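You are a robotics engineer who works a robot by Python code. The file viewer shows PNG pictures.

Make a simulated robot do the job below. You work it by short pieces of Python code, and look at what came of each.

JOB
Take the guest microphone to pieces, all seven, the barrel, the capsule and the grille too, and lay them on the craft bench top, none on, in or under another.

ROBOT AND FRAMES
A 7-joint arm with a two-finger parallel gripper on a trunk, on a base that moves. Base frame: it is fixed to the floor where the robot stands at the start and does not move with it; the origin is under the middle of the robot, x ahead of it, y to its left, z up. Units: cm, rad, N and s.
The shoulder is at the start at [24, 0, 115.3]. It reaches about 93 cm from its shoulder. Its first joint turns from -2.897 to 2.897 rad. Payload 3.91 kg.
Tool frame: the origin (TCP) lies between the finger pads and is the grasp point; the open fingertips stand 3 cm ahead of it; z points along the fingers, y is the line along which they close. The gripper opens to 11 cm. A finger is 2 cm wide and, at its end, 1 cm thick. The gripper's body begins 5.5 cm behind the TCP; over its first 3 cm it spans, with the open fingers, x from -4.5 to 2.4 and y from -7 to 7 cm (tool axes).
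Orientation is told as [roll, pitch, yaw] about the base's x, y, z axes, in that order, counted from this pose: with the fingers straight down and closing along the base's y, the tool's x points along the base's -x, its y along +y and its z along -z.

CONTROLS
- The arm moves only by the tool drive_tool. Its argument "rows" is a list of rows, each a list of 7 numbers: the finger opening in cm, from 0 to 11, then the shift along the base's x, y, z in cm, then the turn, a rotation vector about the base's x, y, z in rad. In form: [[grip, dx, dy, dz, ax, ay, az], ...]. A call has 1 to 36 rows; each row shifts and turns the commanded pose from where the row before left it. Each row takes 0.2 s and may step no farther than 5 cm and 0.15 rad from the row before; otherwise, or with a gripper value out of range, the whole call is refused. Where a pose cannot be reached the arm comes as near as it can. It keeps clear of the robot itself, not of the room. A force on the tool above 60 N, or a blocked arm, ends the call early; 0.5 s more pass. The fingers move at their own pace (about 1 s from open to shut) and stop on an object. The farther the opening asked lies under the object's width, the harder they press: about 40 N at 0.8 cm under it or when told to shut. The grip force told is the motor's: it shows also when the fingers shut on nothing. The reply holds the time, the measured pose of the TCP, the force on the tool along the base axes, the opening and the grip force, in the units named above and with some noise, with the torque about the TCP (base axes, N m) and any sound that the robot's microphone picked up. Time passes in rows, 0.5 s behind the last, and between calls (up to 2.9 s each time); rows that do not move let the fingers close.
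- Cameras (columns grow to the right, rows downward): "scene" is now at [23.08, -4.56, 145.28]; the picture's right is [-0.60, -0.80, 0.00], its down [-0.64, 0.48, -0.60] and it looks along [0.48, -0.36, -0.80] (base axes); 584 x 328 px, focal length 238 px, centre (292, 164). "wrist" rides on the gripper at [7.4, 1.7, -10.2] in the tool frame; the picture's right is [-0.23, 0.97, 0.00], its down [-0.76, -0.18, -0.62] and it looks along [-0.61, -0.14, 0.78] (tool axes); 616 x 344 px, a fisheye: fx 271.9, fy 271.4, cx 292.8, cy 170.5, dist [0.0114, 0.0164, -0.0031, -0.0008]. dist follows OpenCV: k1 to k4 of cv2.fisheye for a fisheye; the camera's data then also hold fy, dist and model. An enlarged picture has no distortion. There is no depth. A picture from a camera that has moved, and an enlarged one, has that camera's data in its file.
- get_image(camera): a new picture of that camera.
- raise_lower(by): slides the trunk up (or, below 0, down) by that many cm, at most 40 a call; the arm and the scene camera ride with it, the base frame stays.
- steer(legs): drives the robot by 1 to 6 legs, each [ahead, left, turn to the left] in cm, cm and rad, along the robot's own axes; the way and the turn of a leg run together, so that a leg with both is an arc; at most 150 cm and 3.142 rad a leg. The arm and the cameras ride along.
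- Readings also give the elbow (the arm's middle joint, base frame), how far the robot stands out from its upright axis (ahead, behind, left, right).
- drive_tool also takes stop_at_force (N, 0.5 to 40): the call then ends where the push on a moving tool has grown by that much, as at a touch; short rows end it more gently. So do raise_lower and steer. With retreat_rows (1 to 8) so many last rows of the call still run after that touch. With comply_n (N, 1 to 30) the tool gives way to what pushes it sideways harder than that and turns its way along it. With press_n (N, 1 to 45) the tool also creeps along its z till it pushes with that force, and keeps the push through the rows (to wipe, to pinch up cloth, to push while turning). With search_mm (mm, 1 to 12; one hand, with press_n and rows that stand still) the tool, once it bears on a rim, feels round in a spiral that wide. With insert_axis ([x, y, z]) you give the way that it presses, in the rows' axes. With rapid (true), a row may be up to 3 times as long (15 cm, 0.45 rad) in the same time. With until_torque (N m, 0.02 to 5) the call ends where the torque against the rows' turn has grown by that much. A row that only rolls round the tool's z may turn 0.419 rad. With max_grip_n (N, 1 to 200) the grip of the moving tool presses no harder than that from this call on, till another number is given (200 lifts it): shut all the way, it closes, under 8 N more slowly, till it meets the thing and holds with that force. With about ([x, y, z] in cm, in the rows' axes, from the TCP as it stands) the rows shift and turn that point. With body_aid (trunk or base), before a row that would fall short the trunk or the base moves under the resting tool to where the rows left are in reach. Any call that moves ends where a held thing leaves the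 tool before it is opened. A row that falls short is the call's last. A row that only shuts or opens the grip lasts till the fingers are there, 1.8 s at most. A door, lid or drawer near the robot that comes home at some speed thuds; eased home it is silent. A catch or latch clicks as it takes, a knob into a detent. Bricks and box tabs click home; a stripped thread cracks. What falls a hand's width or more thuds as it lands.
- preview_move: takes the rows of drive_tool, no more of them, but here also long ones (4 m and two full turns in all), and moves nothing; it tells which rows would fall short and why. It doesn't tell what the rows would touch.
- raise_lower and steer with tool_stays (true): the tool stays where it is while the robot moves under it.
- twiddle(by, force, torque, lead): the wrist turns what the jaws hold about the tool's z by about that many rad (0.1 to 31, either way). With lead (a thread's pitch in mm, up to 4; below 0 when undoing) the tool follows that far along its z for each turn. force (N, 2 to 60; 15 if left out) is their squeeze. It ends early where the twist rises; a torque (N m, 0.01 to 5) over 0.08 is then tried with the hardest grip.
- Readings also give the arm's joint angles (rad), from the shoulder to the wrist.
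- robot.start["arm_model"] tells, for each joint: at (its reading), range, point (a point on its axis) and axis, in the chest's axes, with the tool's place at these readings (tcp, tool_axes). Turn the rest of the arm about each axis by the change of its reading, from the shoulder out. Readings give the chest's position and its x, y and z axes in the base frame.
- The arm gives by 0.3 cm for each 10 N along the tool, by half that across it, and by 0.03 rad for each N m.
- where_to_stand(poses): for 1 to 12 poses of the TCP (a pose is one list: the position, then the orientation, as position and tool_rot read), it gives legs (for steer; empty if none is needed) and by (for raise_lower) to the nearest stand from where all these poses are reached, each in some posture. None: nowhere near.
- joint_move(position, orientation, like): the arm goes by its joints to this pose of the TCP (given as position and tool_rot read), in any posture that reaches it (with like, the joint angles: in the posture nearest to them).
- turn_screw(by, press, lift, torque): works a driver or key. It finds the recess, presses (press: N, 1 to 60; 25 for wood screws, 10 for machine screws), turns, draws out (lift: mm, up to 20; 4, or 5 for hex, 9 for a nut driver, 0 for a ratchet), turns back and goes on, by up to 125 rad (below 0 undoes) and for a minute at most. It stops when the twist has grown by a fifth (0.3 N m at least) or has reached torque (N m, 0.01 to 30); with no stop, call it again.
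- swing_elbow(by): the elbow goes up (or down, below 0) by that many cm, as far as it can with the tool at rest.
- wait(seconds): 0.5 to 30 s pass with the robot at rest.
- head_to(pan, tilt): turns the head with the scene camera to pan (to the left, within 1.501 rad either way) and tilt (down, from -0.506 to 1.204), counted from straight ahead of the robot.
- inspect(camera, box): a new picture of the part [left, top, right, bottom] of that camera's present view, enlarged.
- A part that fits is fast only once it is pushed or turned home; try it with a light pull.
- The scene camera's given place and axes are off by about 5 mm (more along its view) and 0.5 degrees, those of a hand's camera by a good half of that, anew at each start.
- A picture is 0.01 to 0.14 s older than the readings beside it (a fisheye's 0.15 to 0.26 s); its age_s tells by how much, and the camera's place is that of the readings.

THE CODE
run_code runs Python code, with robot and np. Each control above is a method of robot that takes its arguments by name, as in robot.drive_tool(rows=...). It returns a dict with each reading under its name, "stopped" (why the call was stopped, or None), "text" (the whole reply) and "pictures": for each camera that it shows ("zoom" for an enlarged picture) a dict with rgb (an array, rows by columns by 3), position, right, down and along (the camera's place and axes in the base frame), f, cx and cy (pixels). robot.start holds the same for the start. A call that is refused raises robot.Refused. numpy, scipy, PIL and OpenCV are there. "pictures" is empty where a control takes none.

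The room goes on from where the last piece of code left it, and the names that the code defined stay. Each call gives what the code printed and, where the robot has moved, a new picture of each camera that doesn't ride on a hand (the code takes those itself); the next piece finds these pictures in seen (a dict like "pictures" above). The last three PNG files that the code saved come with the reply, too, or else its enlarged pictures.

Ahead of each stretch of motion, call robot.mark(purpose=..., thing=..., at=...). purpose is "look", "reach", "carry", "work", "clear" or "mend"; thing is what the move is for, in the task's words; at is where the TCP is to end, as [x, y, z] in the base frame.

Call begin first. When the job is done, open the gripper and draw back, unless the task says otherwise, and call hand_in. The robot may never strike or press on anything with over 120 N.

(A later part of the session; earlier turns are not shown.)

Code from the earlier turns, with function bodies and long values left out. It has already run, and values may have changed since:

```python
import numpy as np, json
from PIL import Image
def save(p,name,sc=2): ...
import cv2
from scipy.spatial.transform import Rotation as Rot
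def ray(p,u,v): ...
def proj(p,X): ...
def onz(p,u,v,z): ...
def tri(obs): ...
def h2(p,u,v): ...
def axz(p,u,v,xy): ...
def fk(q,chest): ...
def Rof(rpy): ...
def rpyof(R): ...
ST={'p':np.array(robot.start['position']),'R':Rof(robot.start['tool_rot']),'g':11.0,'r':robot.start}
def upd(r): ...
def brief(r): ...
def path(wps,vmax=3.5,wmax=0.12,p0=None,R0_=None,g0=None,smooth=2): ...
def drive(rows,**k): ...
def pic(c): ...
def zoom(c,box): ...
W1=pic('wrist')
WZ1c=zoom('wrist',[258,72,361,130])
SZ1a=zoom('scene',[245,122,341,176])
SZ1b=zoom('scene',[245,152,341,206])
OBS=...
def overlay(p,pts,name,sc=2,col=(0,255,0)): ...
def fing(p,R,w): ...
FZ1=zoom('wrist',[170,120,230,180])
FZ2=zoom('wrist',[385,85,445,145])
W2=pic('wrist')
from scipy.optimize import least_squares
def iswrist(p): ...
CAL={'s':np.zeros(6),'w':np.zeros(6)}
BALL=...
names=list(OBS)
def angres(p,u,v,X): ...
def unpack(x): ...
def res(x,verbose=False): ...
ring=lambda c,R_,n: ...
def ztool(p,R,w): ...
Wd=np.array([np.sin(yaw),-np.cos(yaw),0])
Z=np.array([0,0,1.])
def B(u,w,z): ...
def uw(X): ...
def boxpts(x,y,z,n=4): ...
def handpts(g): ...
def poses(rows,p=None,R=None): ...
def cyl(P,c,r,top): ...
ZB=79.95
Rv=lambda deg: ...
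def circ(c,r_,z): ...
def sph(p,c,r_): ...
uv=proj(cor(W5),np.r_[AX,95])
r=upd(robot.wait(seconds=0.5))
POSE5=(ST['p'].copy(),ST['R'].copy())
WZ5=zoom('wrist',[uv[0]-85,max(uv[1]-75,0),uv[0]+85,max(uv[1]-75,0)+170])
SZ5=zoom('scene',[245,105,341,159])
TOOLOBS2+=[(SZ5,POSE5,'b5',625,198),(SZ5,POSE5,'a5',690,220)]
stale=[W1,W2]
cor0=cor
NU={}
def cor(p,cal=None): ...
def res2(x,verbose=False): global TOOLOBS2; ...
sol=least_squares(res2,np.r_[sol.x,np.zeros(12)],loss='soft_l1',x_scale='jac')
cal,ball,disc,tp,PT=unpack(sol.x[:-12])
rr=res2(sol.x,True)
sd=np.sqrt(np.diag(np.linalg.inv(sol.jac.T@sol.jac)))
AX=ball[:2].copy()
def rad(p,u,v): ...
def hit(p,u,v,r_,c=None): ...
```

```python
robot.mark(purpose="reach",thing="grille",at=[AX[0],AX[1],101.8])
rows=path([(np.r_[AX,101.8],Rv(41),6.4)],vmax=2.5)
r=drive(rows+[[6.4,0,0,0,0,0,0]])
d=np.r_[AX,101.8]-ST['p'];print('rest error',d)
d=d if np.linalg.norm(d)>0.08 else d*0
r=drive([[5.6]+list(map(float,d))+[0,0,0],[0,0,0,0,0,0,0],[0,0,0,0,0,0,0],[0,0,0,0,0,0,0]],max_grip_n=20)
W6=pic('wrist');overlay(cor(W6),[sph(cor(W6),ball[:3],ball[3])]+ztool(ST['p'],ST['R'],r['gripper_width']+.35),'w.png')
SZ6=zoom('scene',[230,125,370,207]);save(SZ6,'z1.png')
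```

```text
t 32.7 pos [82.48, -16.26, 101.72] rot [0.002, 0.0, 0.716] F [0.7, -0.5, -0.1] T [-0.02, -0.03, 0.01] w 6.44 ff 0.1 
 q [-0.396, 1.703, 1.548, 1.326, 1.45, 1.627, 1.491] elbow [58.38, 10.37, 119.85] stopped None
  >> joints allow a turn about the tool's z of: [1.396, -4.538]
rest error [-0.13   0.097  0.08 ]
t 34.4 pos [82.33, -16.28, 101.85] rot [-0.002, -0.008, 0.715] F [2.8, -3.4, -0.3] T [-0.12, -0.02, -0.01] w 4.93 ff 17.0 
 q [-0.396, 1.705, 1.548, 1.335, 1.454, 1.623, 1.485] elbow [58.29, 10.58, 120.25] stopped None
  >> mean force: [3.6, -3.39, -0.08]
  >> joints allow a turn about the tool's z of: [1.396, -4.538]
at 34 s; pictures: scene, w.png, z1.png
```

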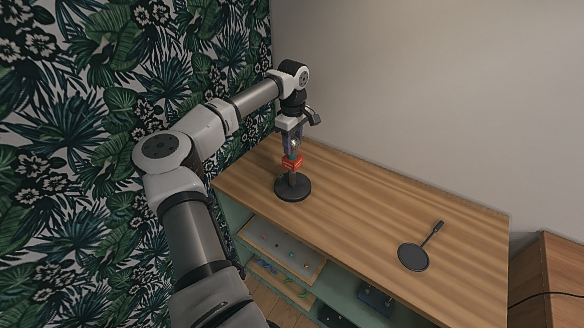

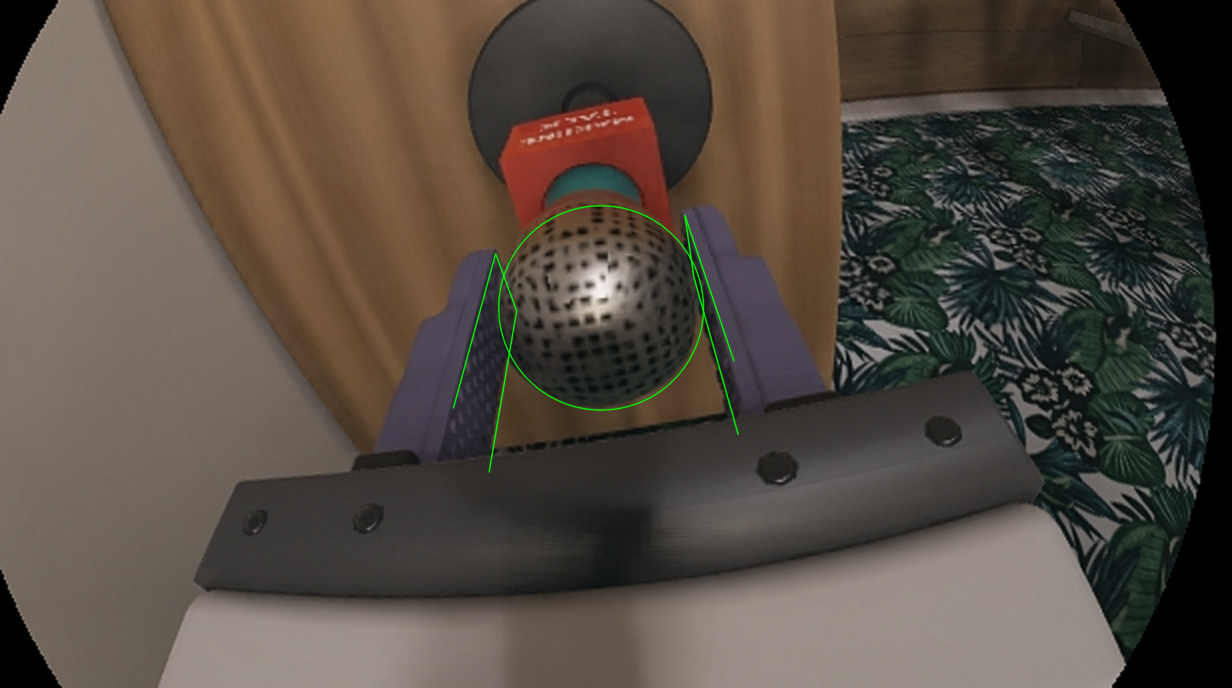

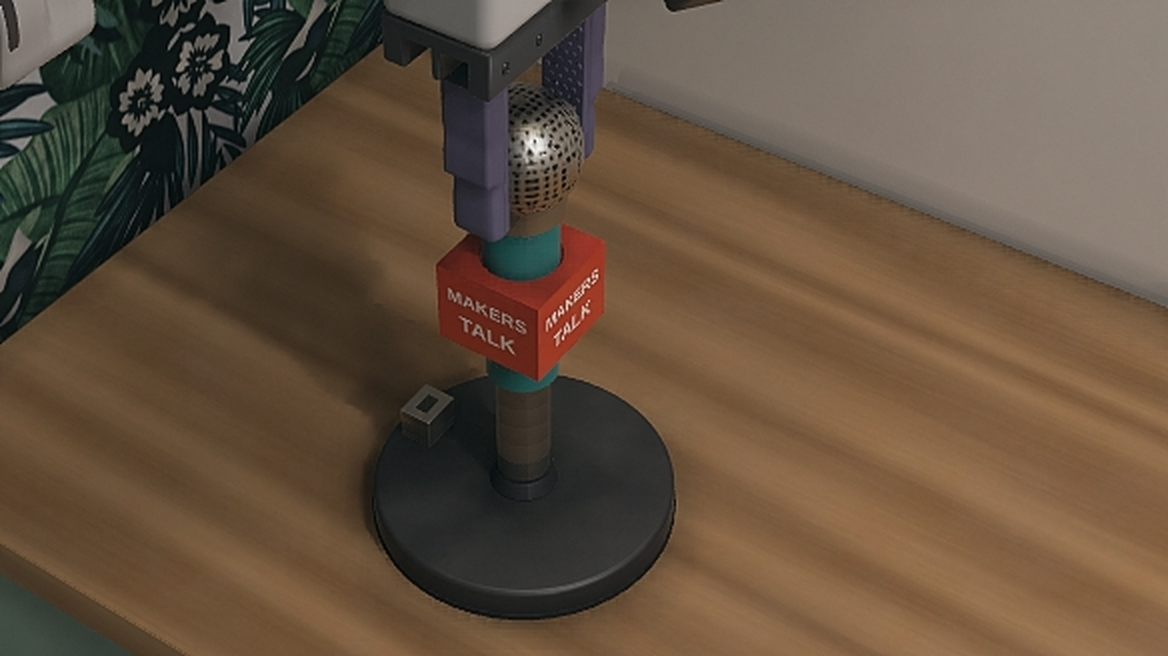

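```python
robot.mark(purpose="work",thing="grille",at=[AX[0],AX[1],101.9])
e=0.08*Wd
rows=[[0,float(e[0]),float(e[1]),0,0,0,0]]+[[0,0,0,0.003,0,0,0.08]]*7
r=drive(rows,until_torque=0.25)
SZ7=zoom('scene',[230,125,370,207]);save(SZ7,'z1.png')
save(pic('wrist'),'w.png')
```

```text
t 35.4 pos [82.37, -16.29, 101.86] rot [0.001, -0.007, 0.746] F [-0.2, -0.6, 0.8] T [0.03, 0.01, 0.24] w 4.93 ff 16.4 
 q [-0.393, 1.707, 1.552, 1.328, 1.45, 1.625, 1.457] elbow [58.29, 10.45, 120.26] stopped stopped in row 3: the torque grew by the amount asked; the commanded pose is now the measured one
  >> joints allow a turn about the tool's z of: [1.396, -4.538]
  >> stopped in row 3: the torque grew by the amount asked; the commanded pose is now the measured one
at 35 s; pictures: scene, z1.png, w.png
```

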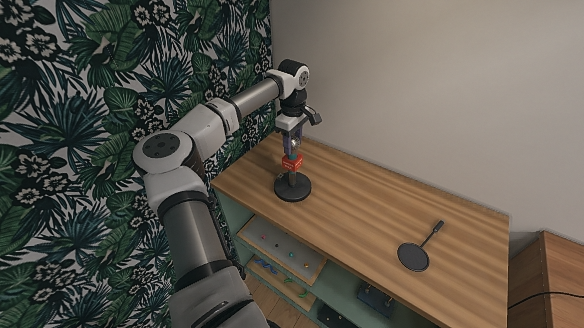

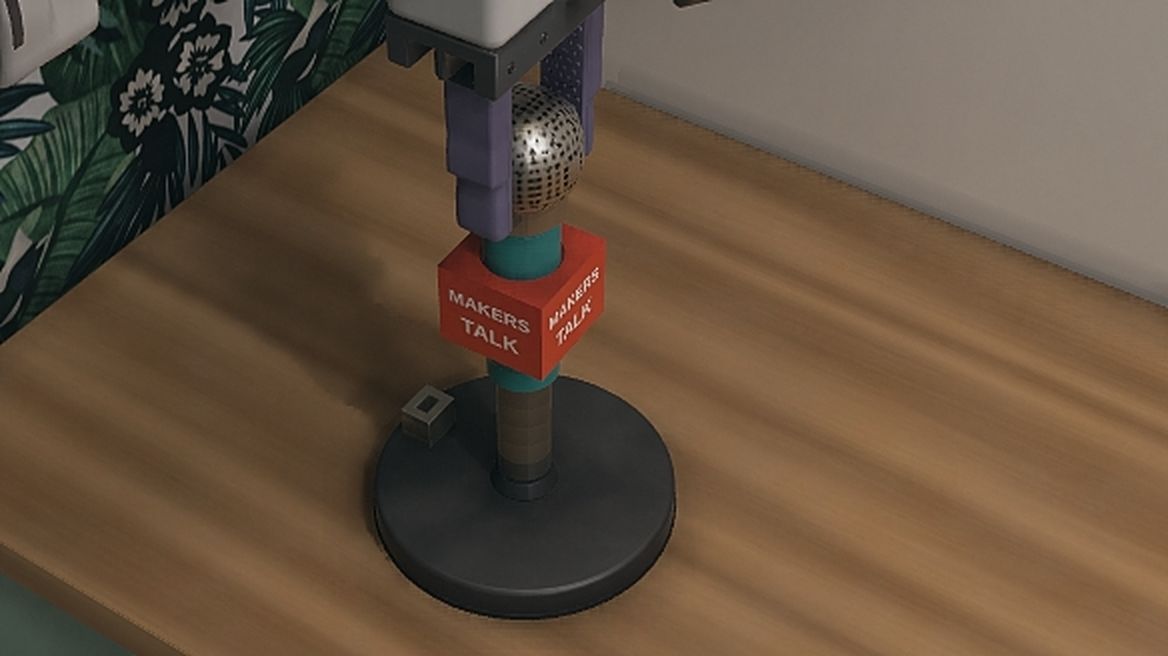

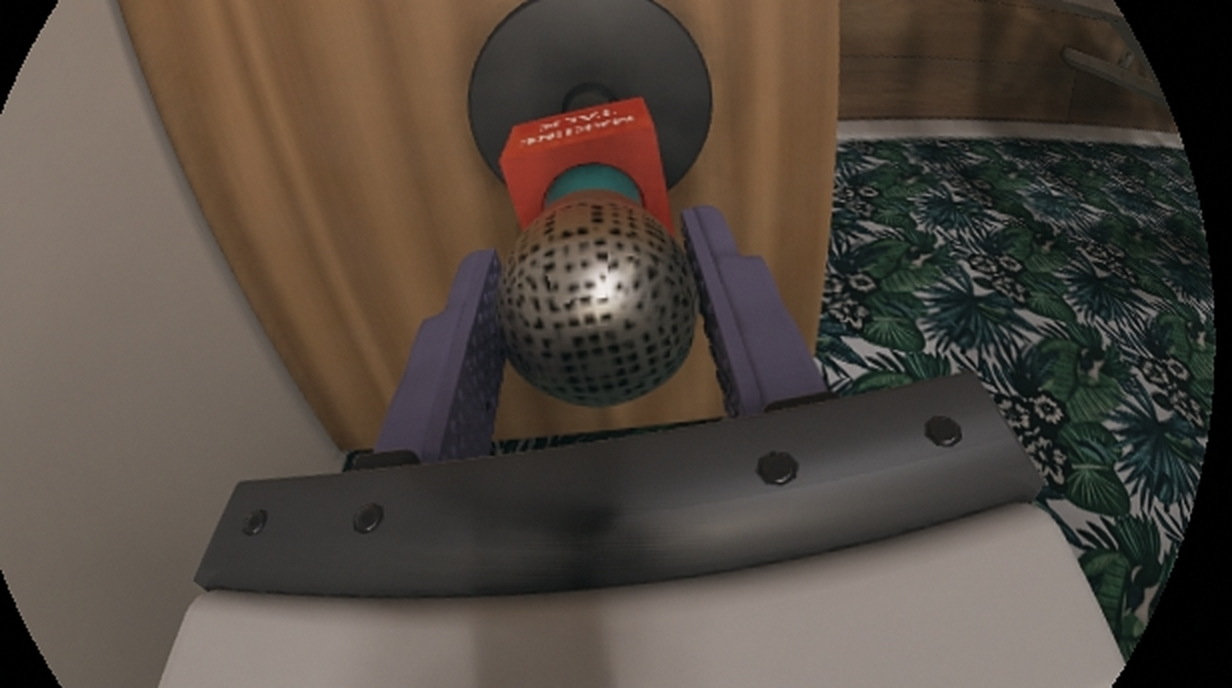

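```python
def shift(A,Bm,box):
    x0,y0,x1,y1=[int(b/2) for b in box]
    a=cv2.cvtColor(A['rgb'],cv2.COLOR_RGB2GRAY).astype(np.float32);b=cv2.cvtColor(Bm['rgb'],cv2.COLOR_RGB2GRAY).astype(np.float32)
    a=cv2.resize(a,None,fx=8,fy=8,interpolation=cv2.INTER_CUBIC);b=cv2.resize(b,None,fx=8,fy=8,interpolation=cv2.INTER_CUBIC)
    t=a[y0*8:y1*8,x0*8:x1*8];s=b[y0*8-40:y1*8+40,x0*8-40:x1*8+40]
    m=cv2.matchTemplate(s,t,cv2.TM_CCOEFF_NORMED);j,i=np.unravel_index(m.argmax(),m.shape);return ((i-40)/4,(j-40)/4,round(float(m.max()),3))
for nm,bx in [('socket',(408,390,450,440)),('base R',(640,440,690,580)),('base L',(362,470,400,570)),('boss',(486,450,562,504)),('flag text L',(444,280,532,360)),('flag text R',(542,262,602,350)),('bench',(620,70,800,160))]:
    print(nm,shift(SZ6,SZ7,bx))
R_=Rot.from_rotvec([0,0,0.03]).as_matrix();c=np.r_[AX,0];X=np.array([86.38,-12.64,83.6])
print('expected socket shift for 0.03 rad',2*(proj(cor(SZ6),R_@(X-c)+c)-proj(cor(SZ6),X)))
SZ8=zoom('scene',[262,160,322,204]);save(SZ8,'z1.png')
a=np.clip((SZ8['rgb']/255.)**0.6*300,0,255).astype(np.uint8);Image.fromarray(a).resize((1168,656),Image.LANCZOS).save('z1.png')
WZ8=zoom('wrist',[250,20,340,110]);a=np.clip((WZ8['rgb']/255.)**0.7*280,0,255).astype(np.uint8);Image.fromarray(a).resize((924,924),Image.LANCZOS).save('w.png')
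```

```text
socket (np.float64(0.5), np.float64(0.0), 0.983)
base R (np.float64(0.25), np.float64(0.25), 0.988)
base L (np.float64(0.25), np.float64(-0.75), 0.991)
boss (np.float64(0.75), np.float64(0.0), 0.979)
flag text L (np.float64(2.25), np.float64(0.25), 0.883)
flag text R (np.float64(1.75), np.float64(-1.5), 0.782)
bench (np.float64(0.0), np.float64(0.0), 0.998)
expected socket shift for 0.03 rad [-2.033  2.086]
at 35 s; pictures: z1.png, w.png
```

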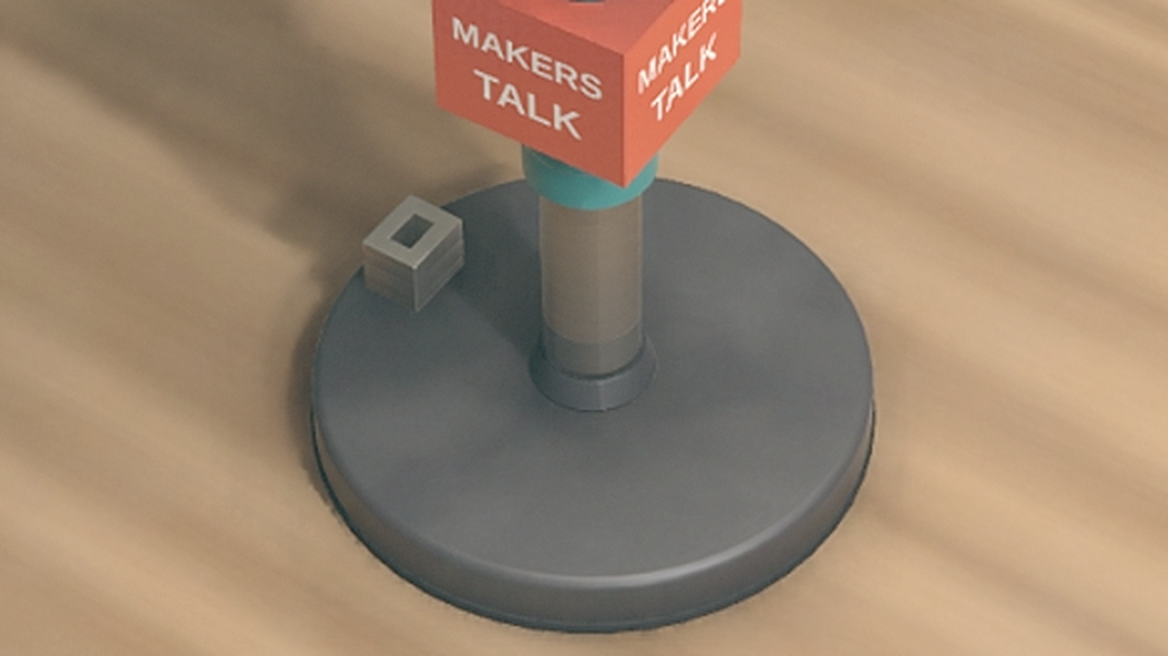

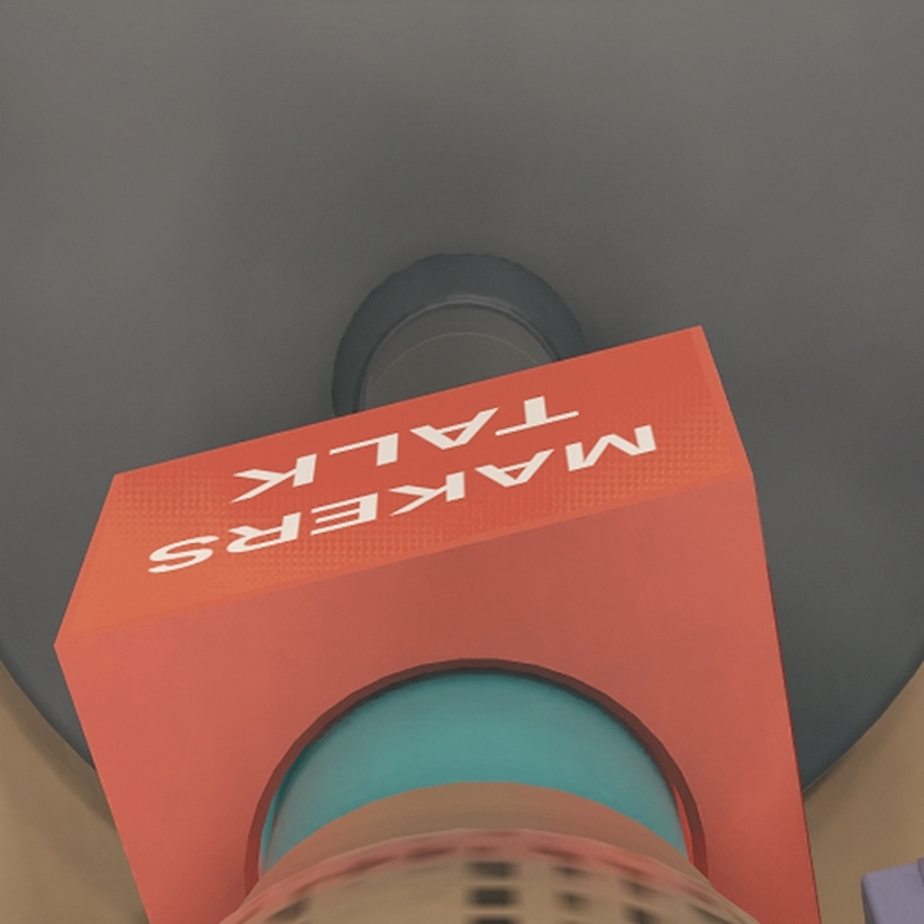

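```python
robot.mark(purpose="work",thing="grille",at=[AX[0],AX[1],102.8])
rows=[[0,0,0,0.1,0,0,-0.008]]+[[0,0,0,0.12,0,0,0]]*7
r=drive(rows,stop_at_force=10)
SZ9=zoom('scene',[230,125,370,207]);save(SZ9,'z1.png')
save(pic('wrist'),'w.png')
```

```text
t 37.1 pos [82.38, -16.3, 101.86] rot [0.003, -0.007, 0.743] F [0.0, -0.9, 0.0] T [0.03, 0.01, 0.19] w 4.92 ff 19.6 
 q [-0.393, 1.707, 1.552, 1.328, 1.45, 1.627, 1.459] elbow [58.28, 10.22, 119.97] stopped stopped in row 6: the force on the tool changed by as much as was asked; the commanded pose now lies on the row's line, as far along as the tool got
  >> joints allow a turn about the tool's z of: [1.396, -4.538]
  >> stopped in row 6: the force on the tool changed by as much as was asked; the commanded pose now lies on the row's line, as far along as the tool got
at 37 s; pictures: scene, z1.png, w.png
```

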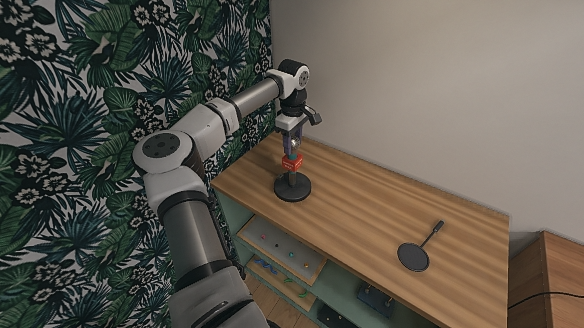

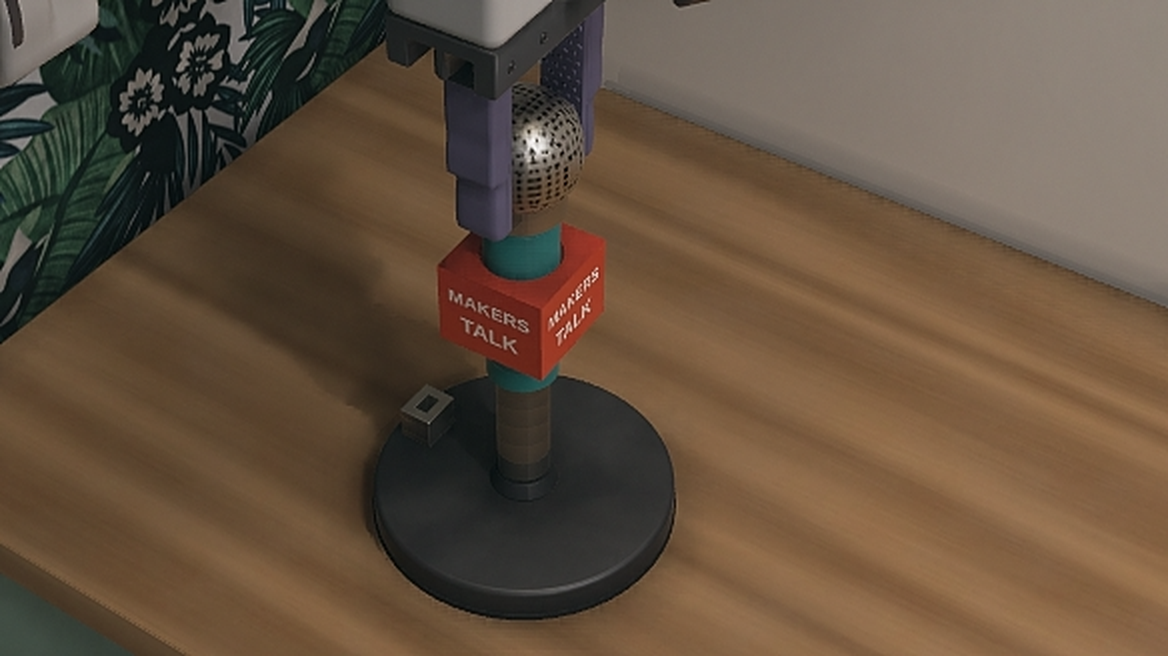

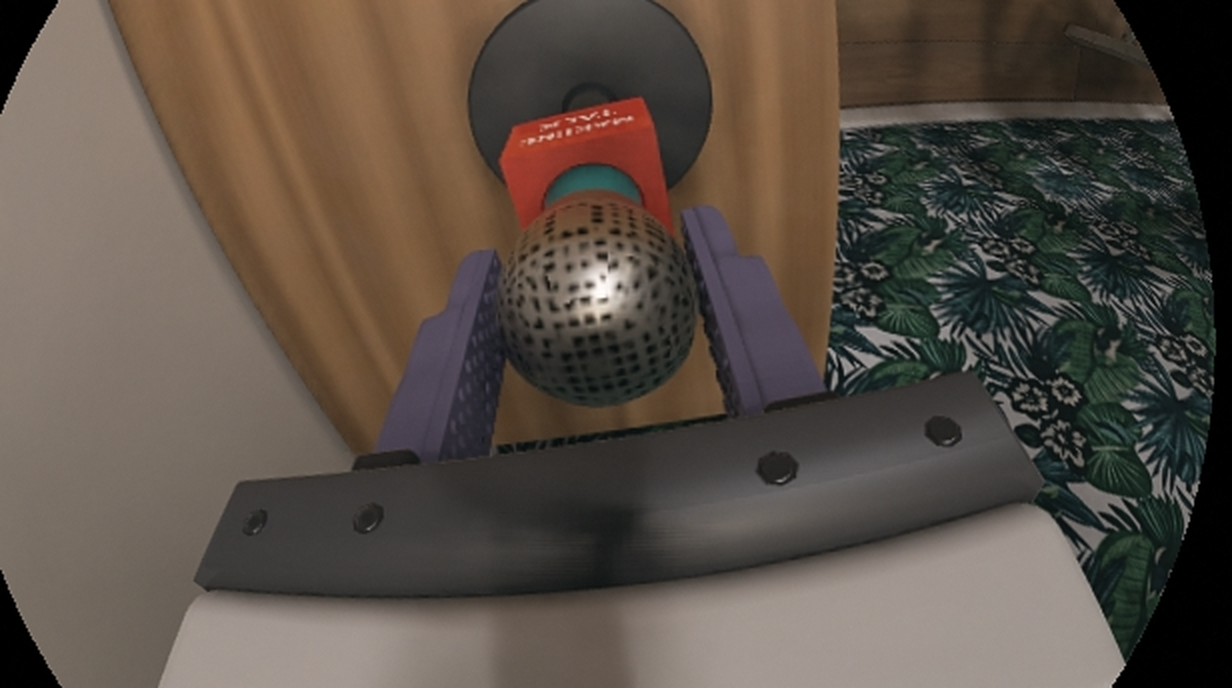

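```python
W9=pic('wrist')
rows=[[0,0,0,0,0,0,0.02]]*10+[[0,0,0,0,0,0,0]]*2
r=drive(rows,until_torque=0.6,max_grip_n=30)
SZ10=zoom('scene',[230,125,370,207]);save(SZ10,'z1.png')
W10=pic('wrist');save(W10,'w.png')
```

```text
t 40.0 pos [82.37, -16.32, 101.86] rot [-0.002, -0.009, 0.921] F [4.3, -2.8, 0.2] T [-0.04, 0.01, -0.25] w 4.92 ff 30.8 
 q [-0.396, 1.712, 1.557, 1.333, 1.445, 1.618, 1.281] elbow [57.93, 10.4, 120.37] stopped None
  >> mean force: [3.52, -2.61, 0.15]
  >> joints allow a turn about the tool's z of: [1.745, -4.363]
at 40 s; pictures: scene, z1.png, w.png
```

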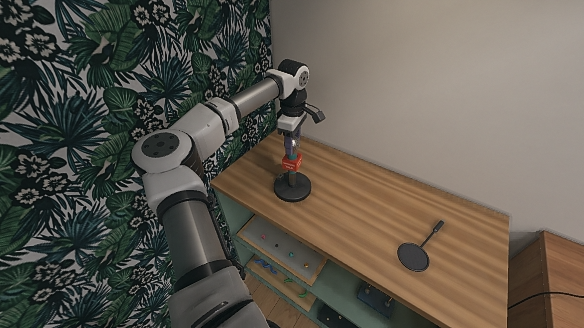

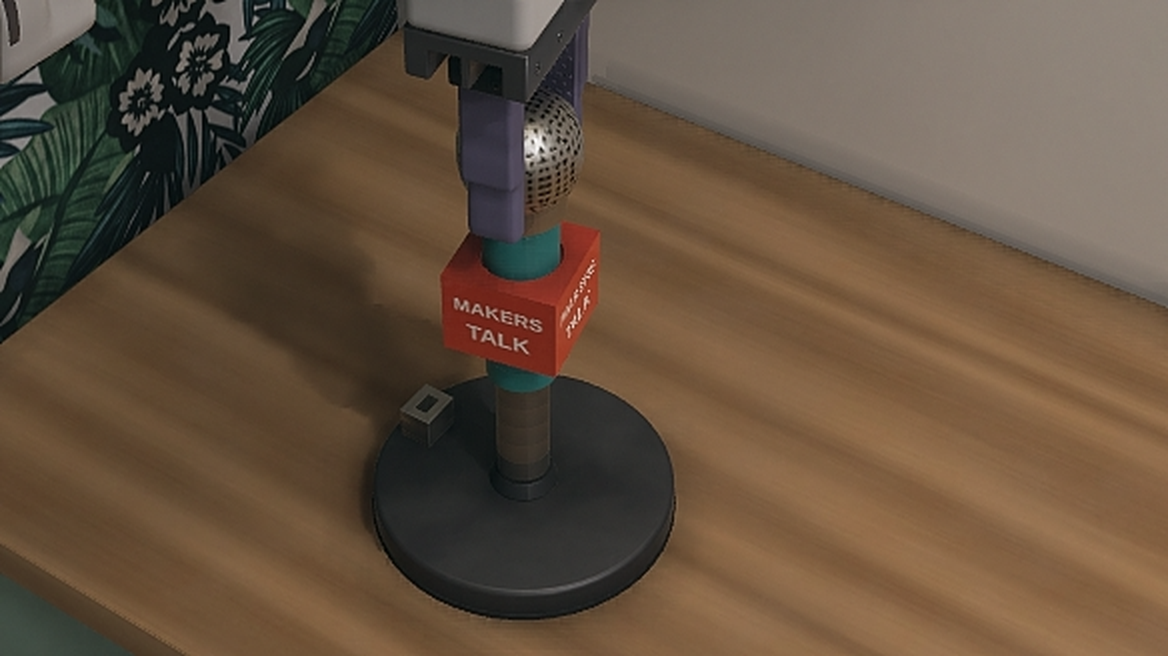

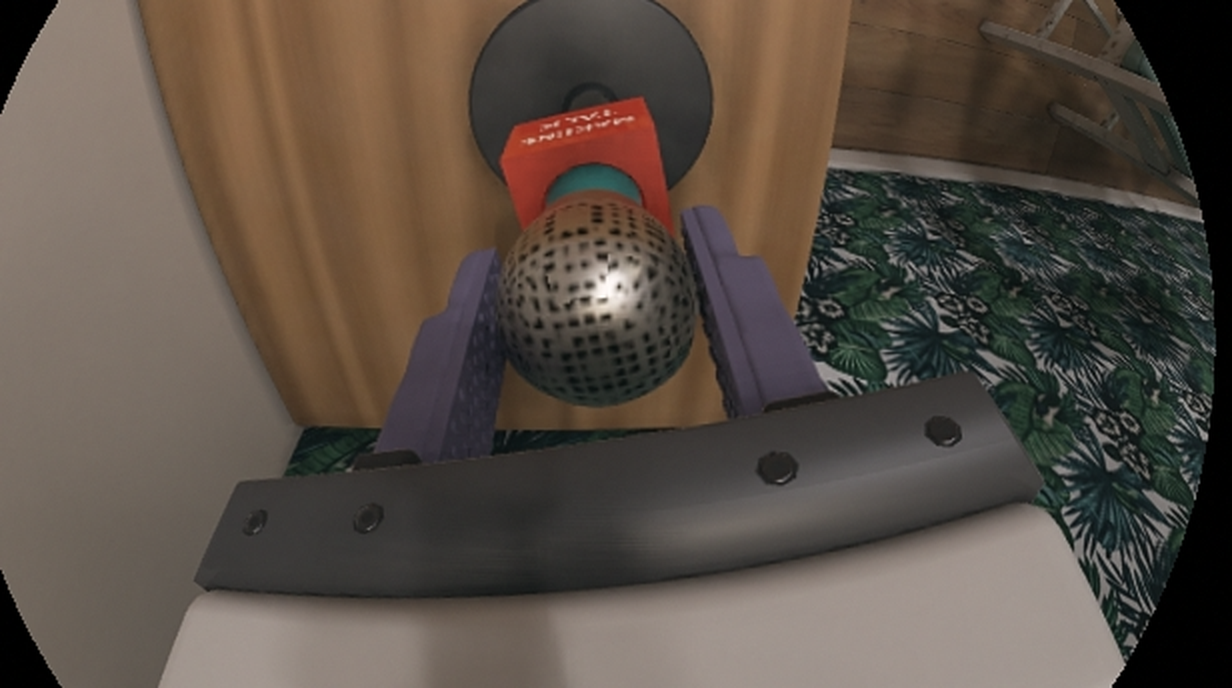

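```python
robot.mark(purpose="work",thing="grille",at=[AX[0],AX[1],103.0])
rows=[[0,0.05,-0.04,0.15,0,0,-0.012]]+[[0,0,0,0.15,0,0,0]]*7+[[0,0,0,0,0,0,0]]*2
r=drive(rows,stop_at_force=30)
SZ11=zoom('scene',[230,125,370,207]);save(SZ11,'z1.png')
W11=pic('wrist');save(W11,'w.png')
```

```text
t 42.2 pos [82.58, -16.53, 102.33] rot [-0.001, -0.005, 0.919] F [0.2, -0.1, -21.0] T [-0.09, 0.01, 0.0] w 4.92 ff 30.5 
 q [-0.393, 1.719, 1.552, 1.323, 1.438, 1.627, 1.285] elbow [58.27, 10.23, 120.87] stopped None
  >> mean force: [0.13, -0.03, -20.63]
  >> joints allow a turn about the tool's z of: [1.571, -4.363]
at 42 s; pictures: scene, z1.png, w.png
```

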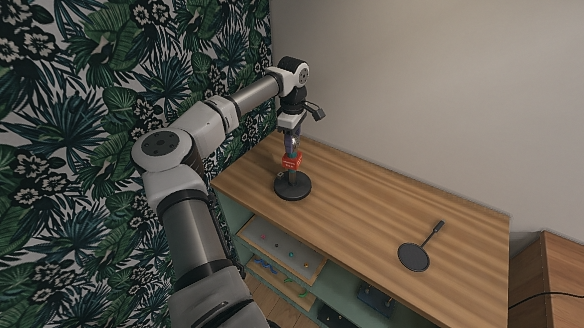

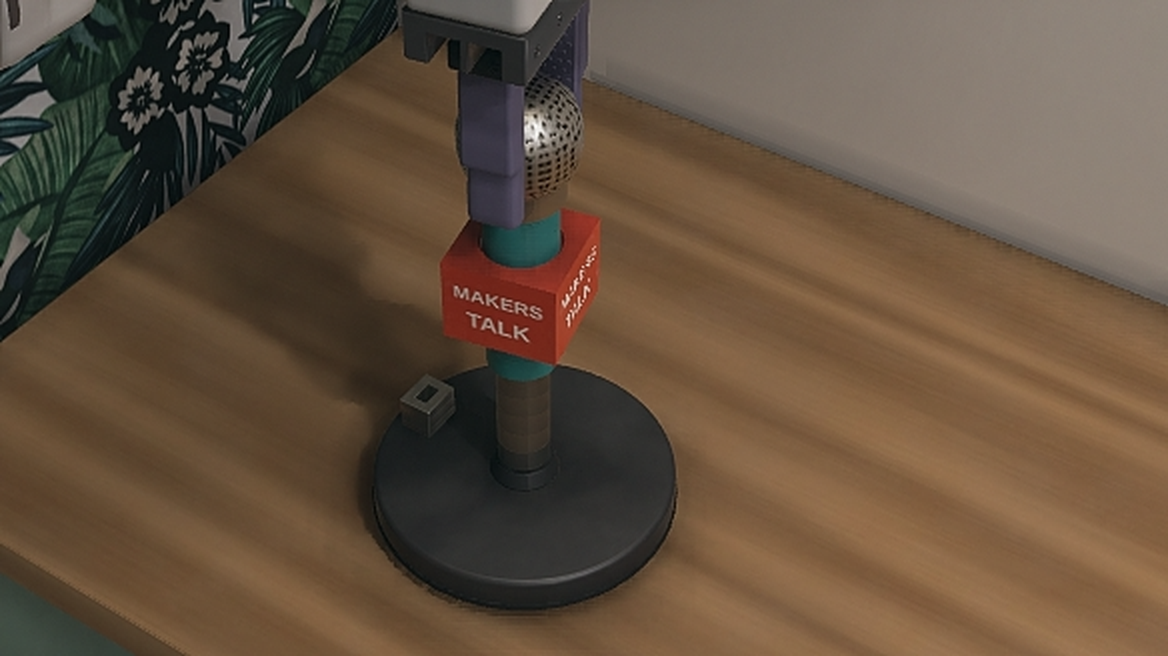

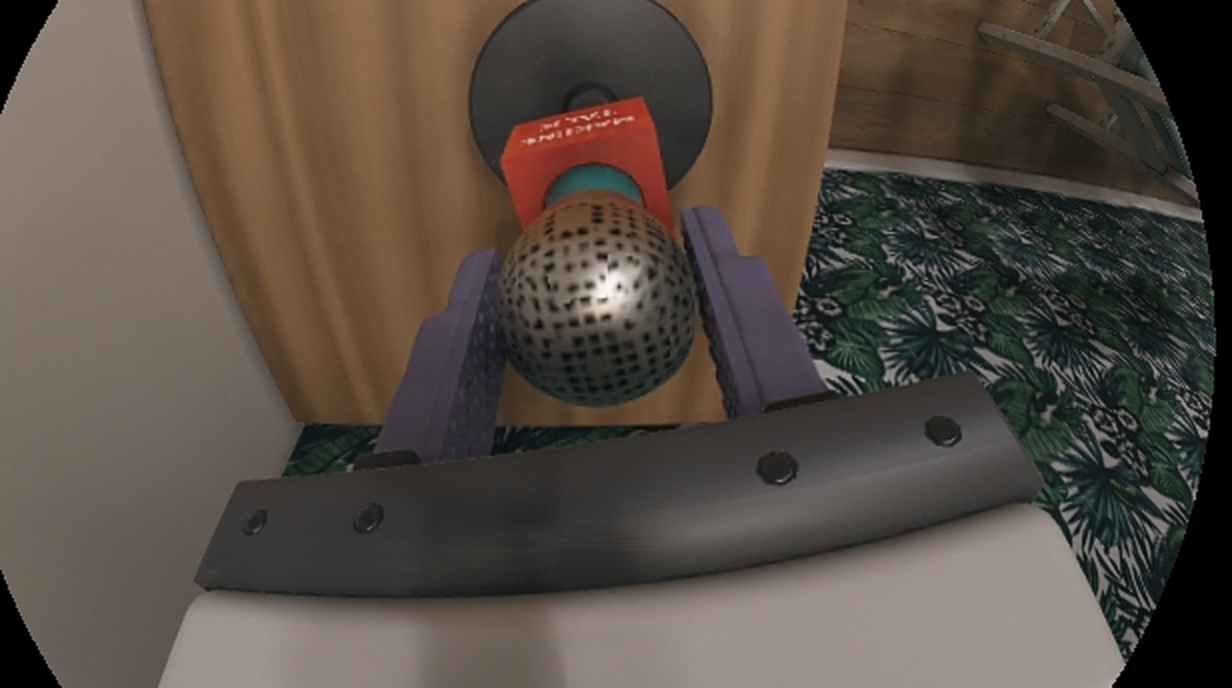

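```python
robot.mark(purpose="mend",thing="guest microphone",at=[82.5,-16.5,101.85])
rows=[[0,0,0,-0.2,0,0,0]]*5+[[0,0,0,-0.17,0,0,0]]+[[0,0,0,0,0,0,0]]*2
r=drive(rows)
SZ12=zoom('scene',[262,160,322,204])
def enh(p,g=0.6,k=300): return np.clip((p['rgb']/255.)**g*k,0,255).astype(np.uint8)
def crop(p,box,sc=5):
    a=p['rgb'][box[1]:box[3],box[0]:box[2]].astype(float);lo,hi=np.percentile(a,1),np.percentile(a,97)
    return np.array(Image.fromarray(np.clip((a-lo)/(hi-lo)*255,0,255).astype(np.uint8)).resize(((box[2]-box[0])*sc,(box[3]-box[1])*sc),Image.BICUBIC))
bx=(250,70,345,215)
Image.fromarray(np.hstack([crop(SZ8,bx),crop(SZ12,bx)])).save('z1.png')
WZ12=zoom('wrist',[250,20,340,110]);Image.fromarray(np.hstack([crop(WZ8,(200,150,410,300),3),crop(WZ12,(200,150,410,300),3)])).save('w.png')
```

```text
t 43.9 pos [82.54, -16.56, 101.79] rot [-0.001, -0.009, 0.922] F [1.8, -0.7, -2.6] T [0.03, -0.02, 0.0] w 4.92 ff 30.3 
 q [-0.393, 1.712, 1.559, 1.328, 1.445, 1.618, 1.281] elbow [58.44, 10.44, 120.48] stopped None
  >> mean force: [1.44, -0.67, -4.32]
  >> joints allow a turn about the tool's z of: [1.571, -4.363]
at 44 s; pictures: scene, z1.png, w.png
```

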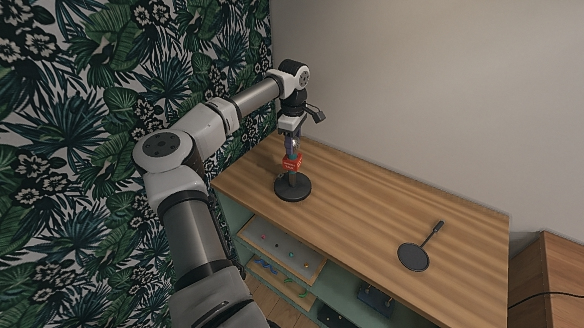

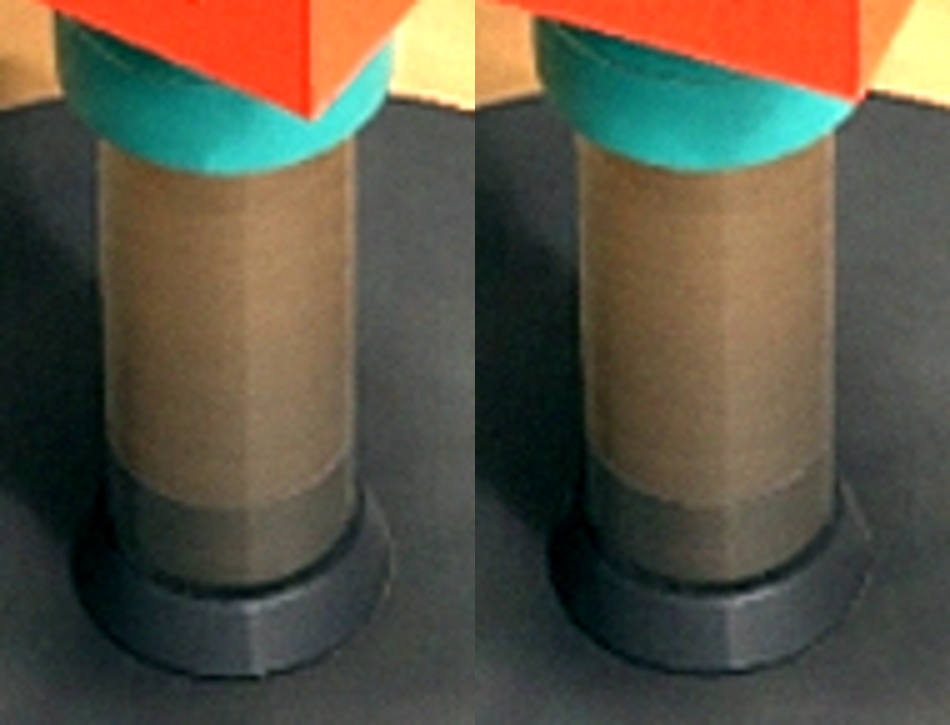

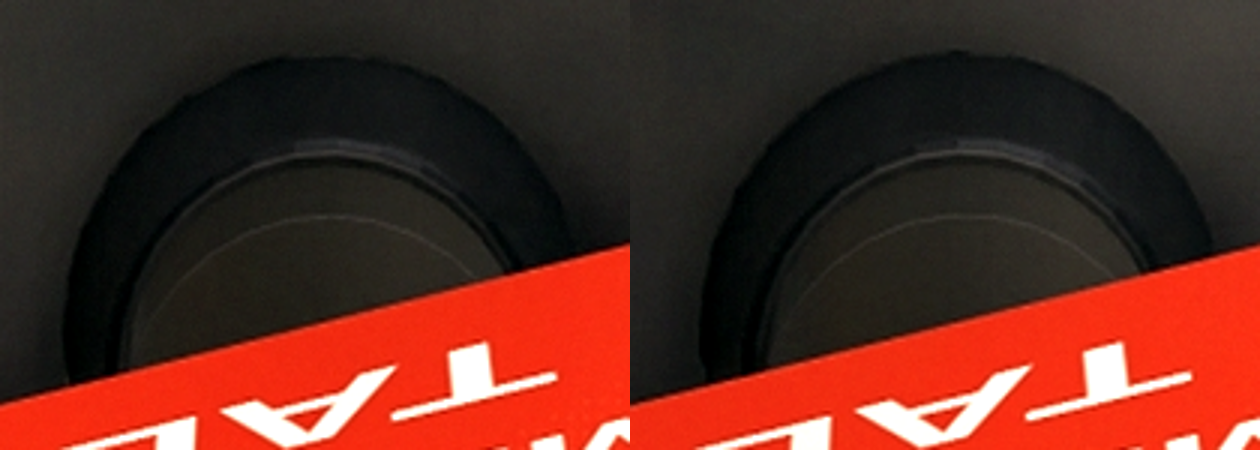

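```python
robot.mark(purpose="work",thing="grille",at=[82.55,-16.55,101.8])
rows=[[0,0.01,0,-0.03,0,0,0.05]]+[[0,0,0,0,0,0,0.05]]*15+[[0,0,0,0,0,0,0]]*2
r=drive(rows,until_torque=0.45)
SZ13=zoom('scene',[230,125,370,207]);save(SZ13,'z1.png')
W13=pic('wrist');save(W13,'w.png')
```

```text
t 48.0 pos [82.59, -16.54, 101.8] rot [-0.004, -0.003, 1.715] F [5.2, -2.2, -3.5] T [0.06, -0.02, -0.02] w 4.87 ff 31.0 
 q [-0.389, 1.735, 1.587, 1.321, 1.414, 1.597, 0.496] elbow [58.07, 10.35, 120.87] stopped None
  >> mean force: [4.77, -2.1, -3.6]
  >> joints allow a turn about the tool's z of: [2.443, -3.491]
at 48 s; pictures: scene, z1.png, w.png
```

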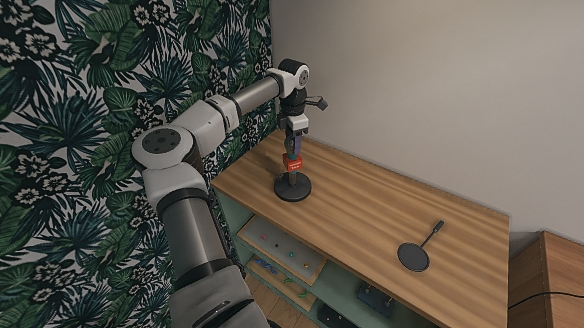

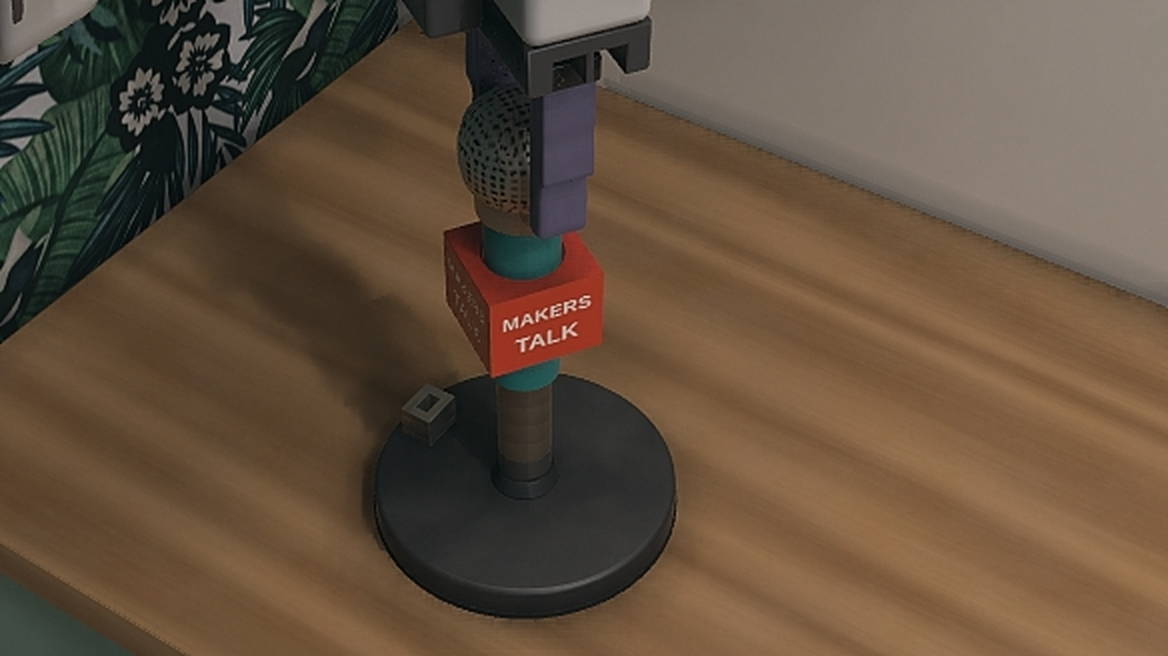

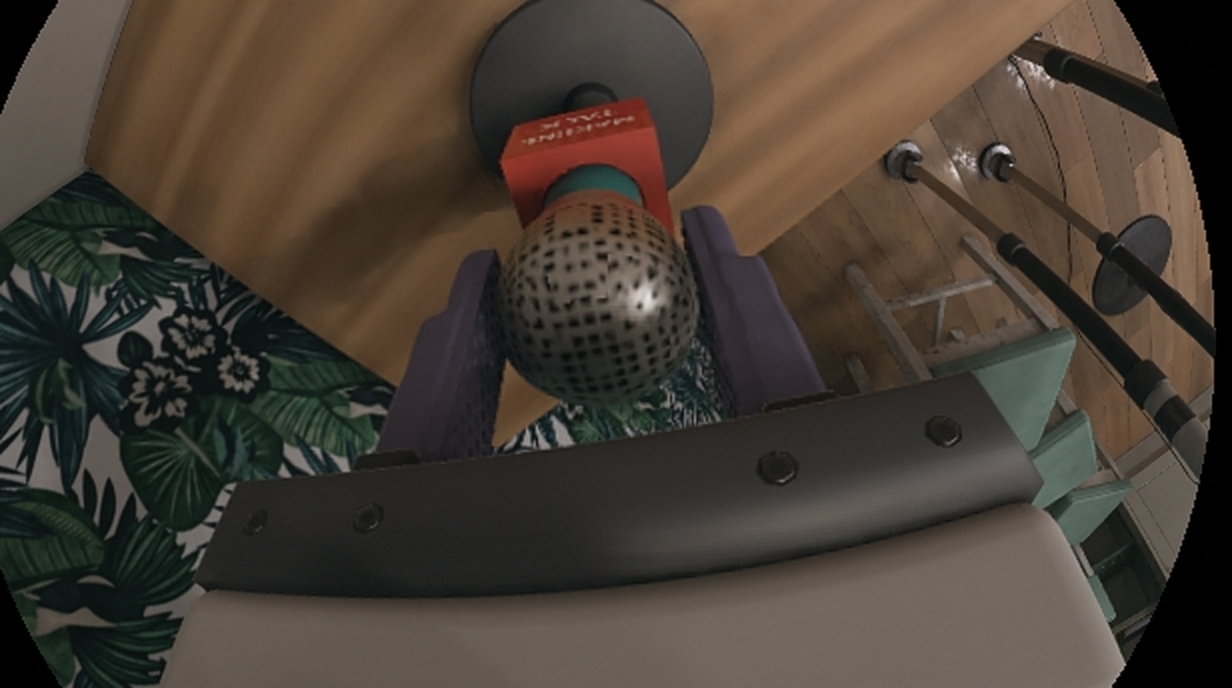

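```python
robot.mark(purpose="mend",thing="barrel",at=[82.55,-16.55,101.8])
r=drive([[0,0.03,-0.02,-0.05,0,0,-0.1]]+[[0,0,0,0,0,0,-0.1]]*4,until_torque=0.45)
r=drive([[0,0,0,0,0,0,-0.06]]*4,until_torque=0.45)
r=drive([[0,0,0,0,0,0,-0.04]]*6,until_torque=0.3)
SZ14=zoom('scene',[230,125,370,207]);save(SZ14,'z1.png')
W14=pic('wrist');save(W14,'w.png')
```

```text
t 49.4 pos [82.53, -16.47, 101.82] rot [-0.003, -0.006, 1.222] F [1.8, -3.1, -1.0] T [0.0, 0.03, 0.06] w 4.87 ff 31.1 
 q [-0.391, 1.723, 1.571, 1.321, 1.429, 1.609, 0.986] elbow [58.21, 10.25, 120.61] stopped None
  >> joints allow a turn about the tool's z of: [1.92, -4.014]
t 50.4 pos [82.5, -16.45, 101.9] rot [-0.002, -0.007, 0.986] F [2.8, -2.1, -2.3] T [0.01, -0.04, 0.2] w 4.87 ff 31.1 
 q [-0.393, 1.717, 1.564, 1.328, 1.438, 1.613, 1.218] elbow [58.02, 10.46, 120.59] stopped None
  >> joints allow a turn about the tool's z of: [1.745, -4.363]
t 52.0 pos [82.48, -16.42, 101.89] rot [0.001, -0.008, 0.744] F [0.6, 0.2, 0.3] T [0.01, 0.01, 0.28] w 4.87 ff 30.7 
 q [-0.391, 1.71, 1.559, 1.326, 1.445, 1.62, 1.457] elbow [58.14, 9.95, 120.08] stopped None
  >> joints allow a turn about the tool's z of: [1.396, -4.538]
at 52 s; pictures: scene, z1.png, w.png
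```

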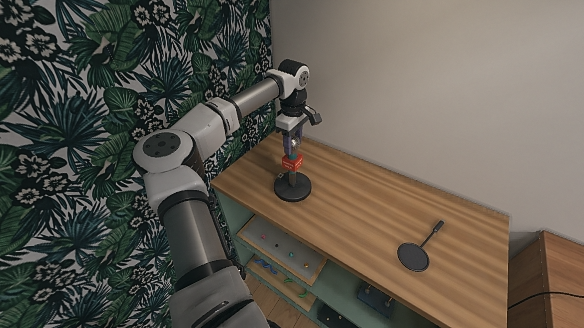

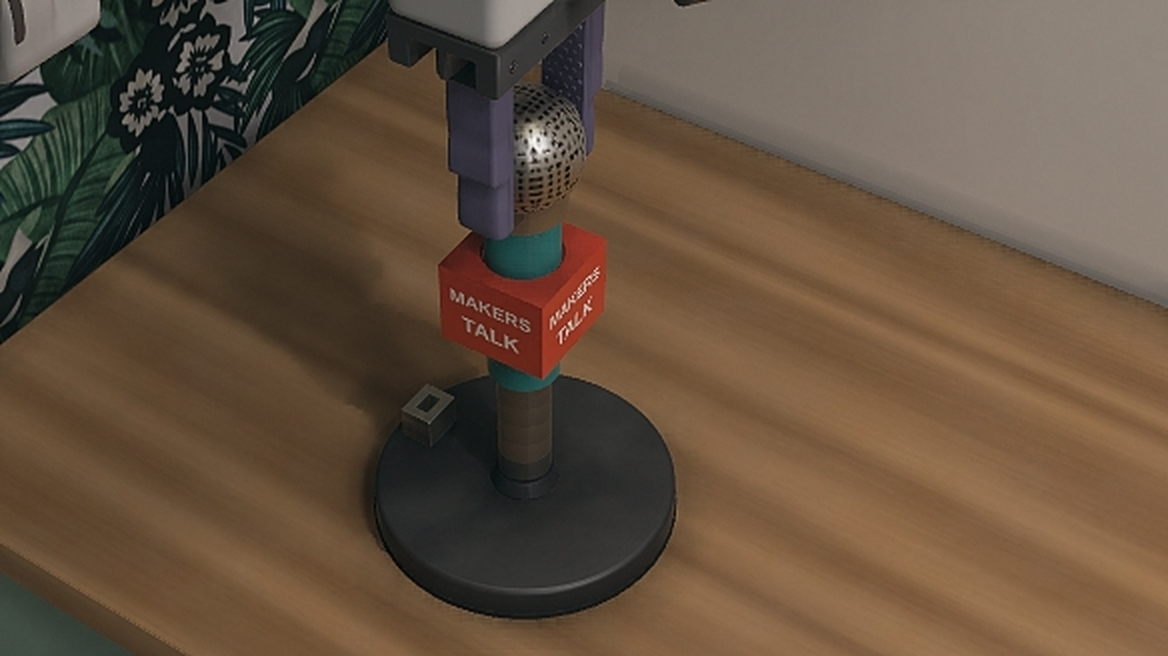

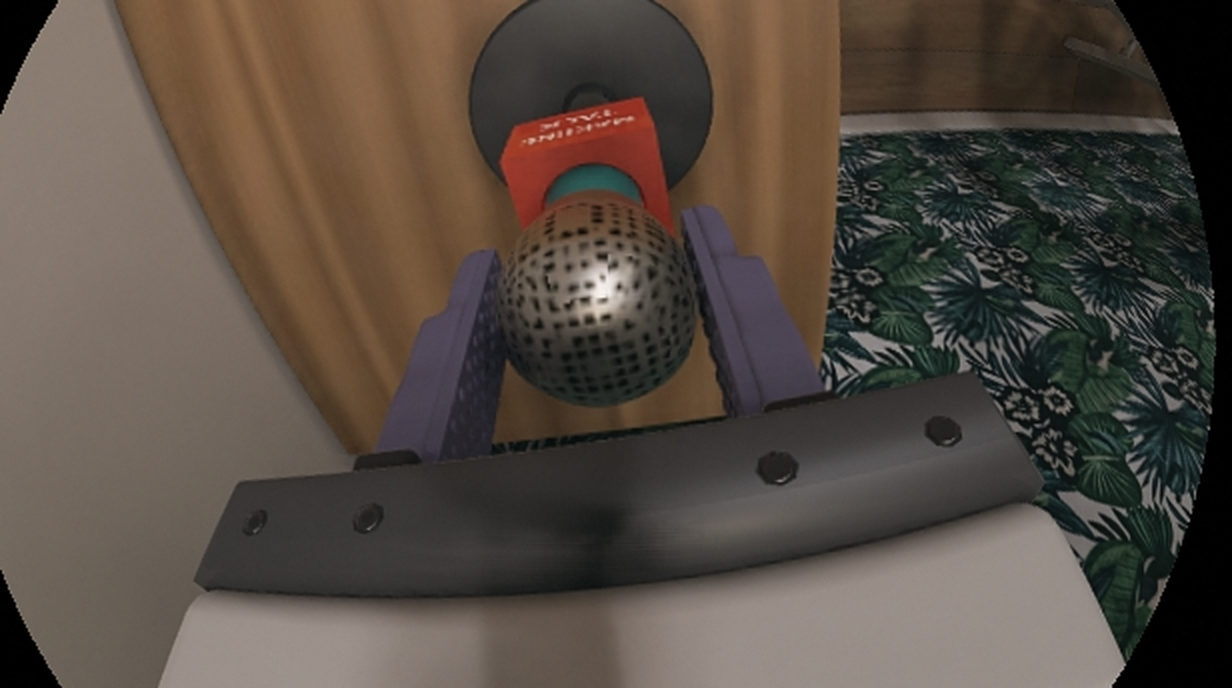

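```python
robot.mark(purpose="work",thing="barrel",at=[82.5,-16.4,101.9])
def flagpx():
    z=zoom('wrist',[250,20,340,110]);return z
FA=flagpx()
r=drive([[0,0,0,0,0,0,-0.025]]*6+[[0,0,0,0,0,0,0]],until_torque=0.2)
FB=flagpx()
print(shift(FA,FB,(180,480,880,800)))
SZ15=zoom('scene',[230,125,370,207]);save(SZ15,'z1.png');print('socket',shift(SZ14,SZ15,(408,390,450,440)))
Image.fromarray(np.hstack([FA['rgb'],FB['rgb']])).save('w.png')
```

```text
t 53.0 pos [82.46, -16.42, 101.89] rot [-0.001, -0.009, 0.711] F [1.0, -0.7, -0.5] T [0.01, -0.01, 0.07] w 4.87 ff 30.4 
 q [-0.393, 1.71, 1.557, 1.328, 1.447, 1.618, 1.491] elbow [58.19, 10.53, 120.24] stopped stopped in row 4: the torque grew by the amount asked; the commanded pose is now the measured one
  >> joints allow a turn about the tool's z of: [1.396, -4.538]
  >> stopped in row 4: the torque grew by the amount asked; the commanded pose is now the measured one
(np.float64(0.0), np.float64(-0.75), 0.995)
socket (np.float64(0.25), np.float64(-0.25), 0.989)
at 53 s; pictures: scene, z1.png, w.png
```

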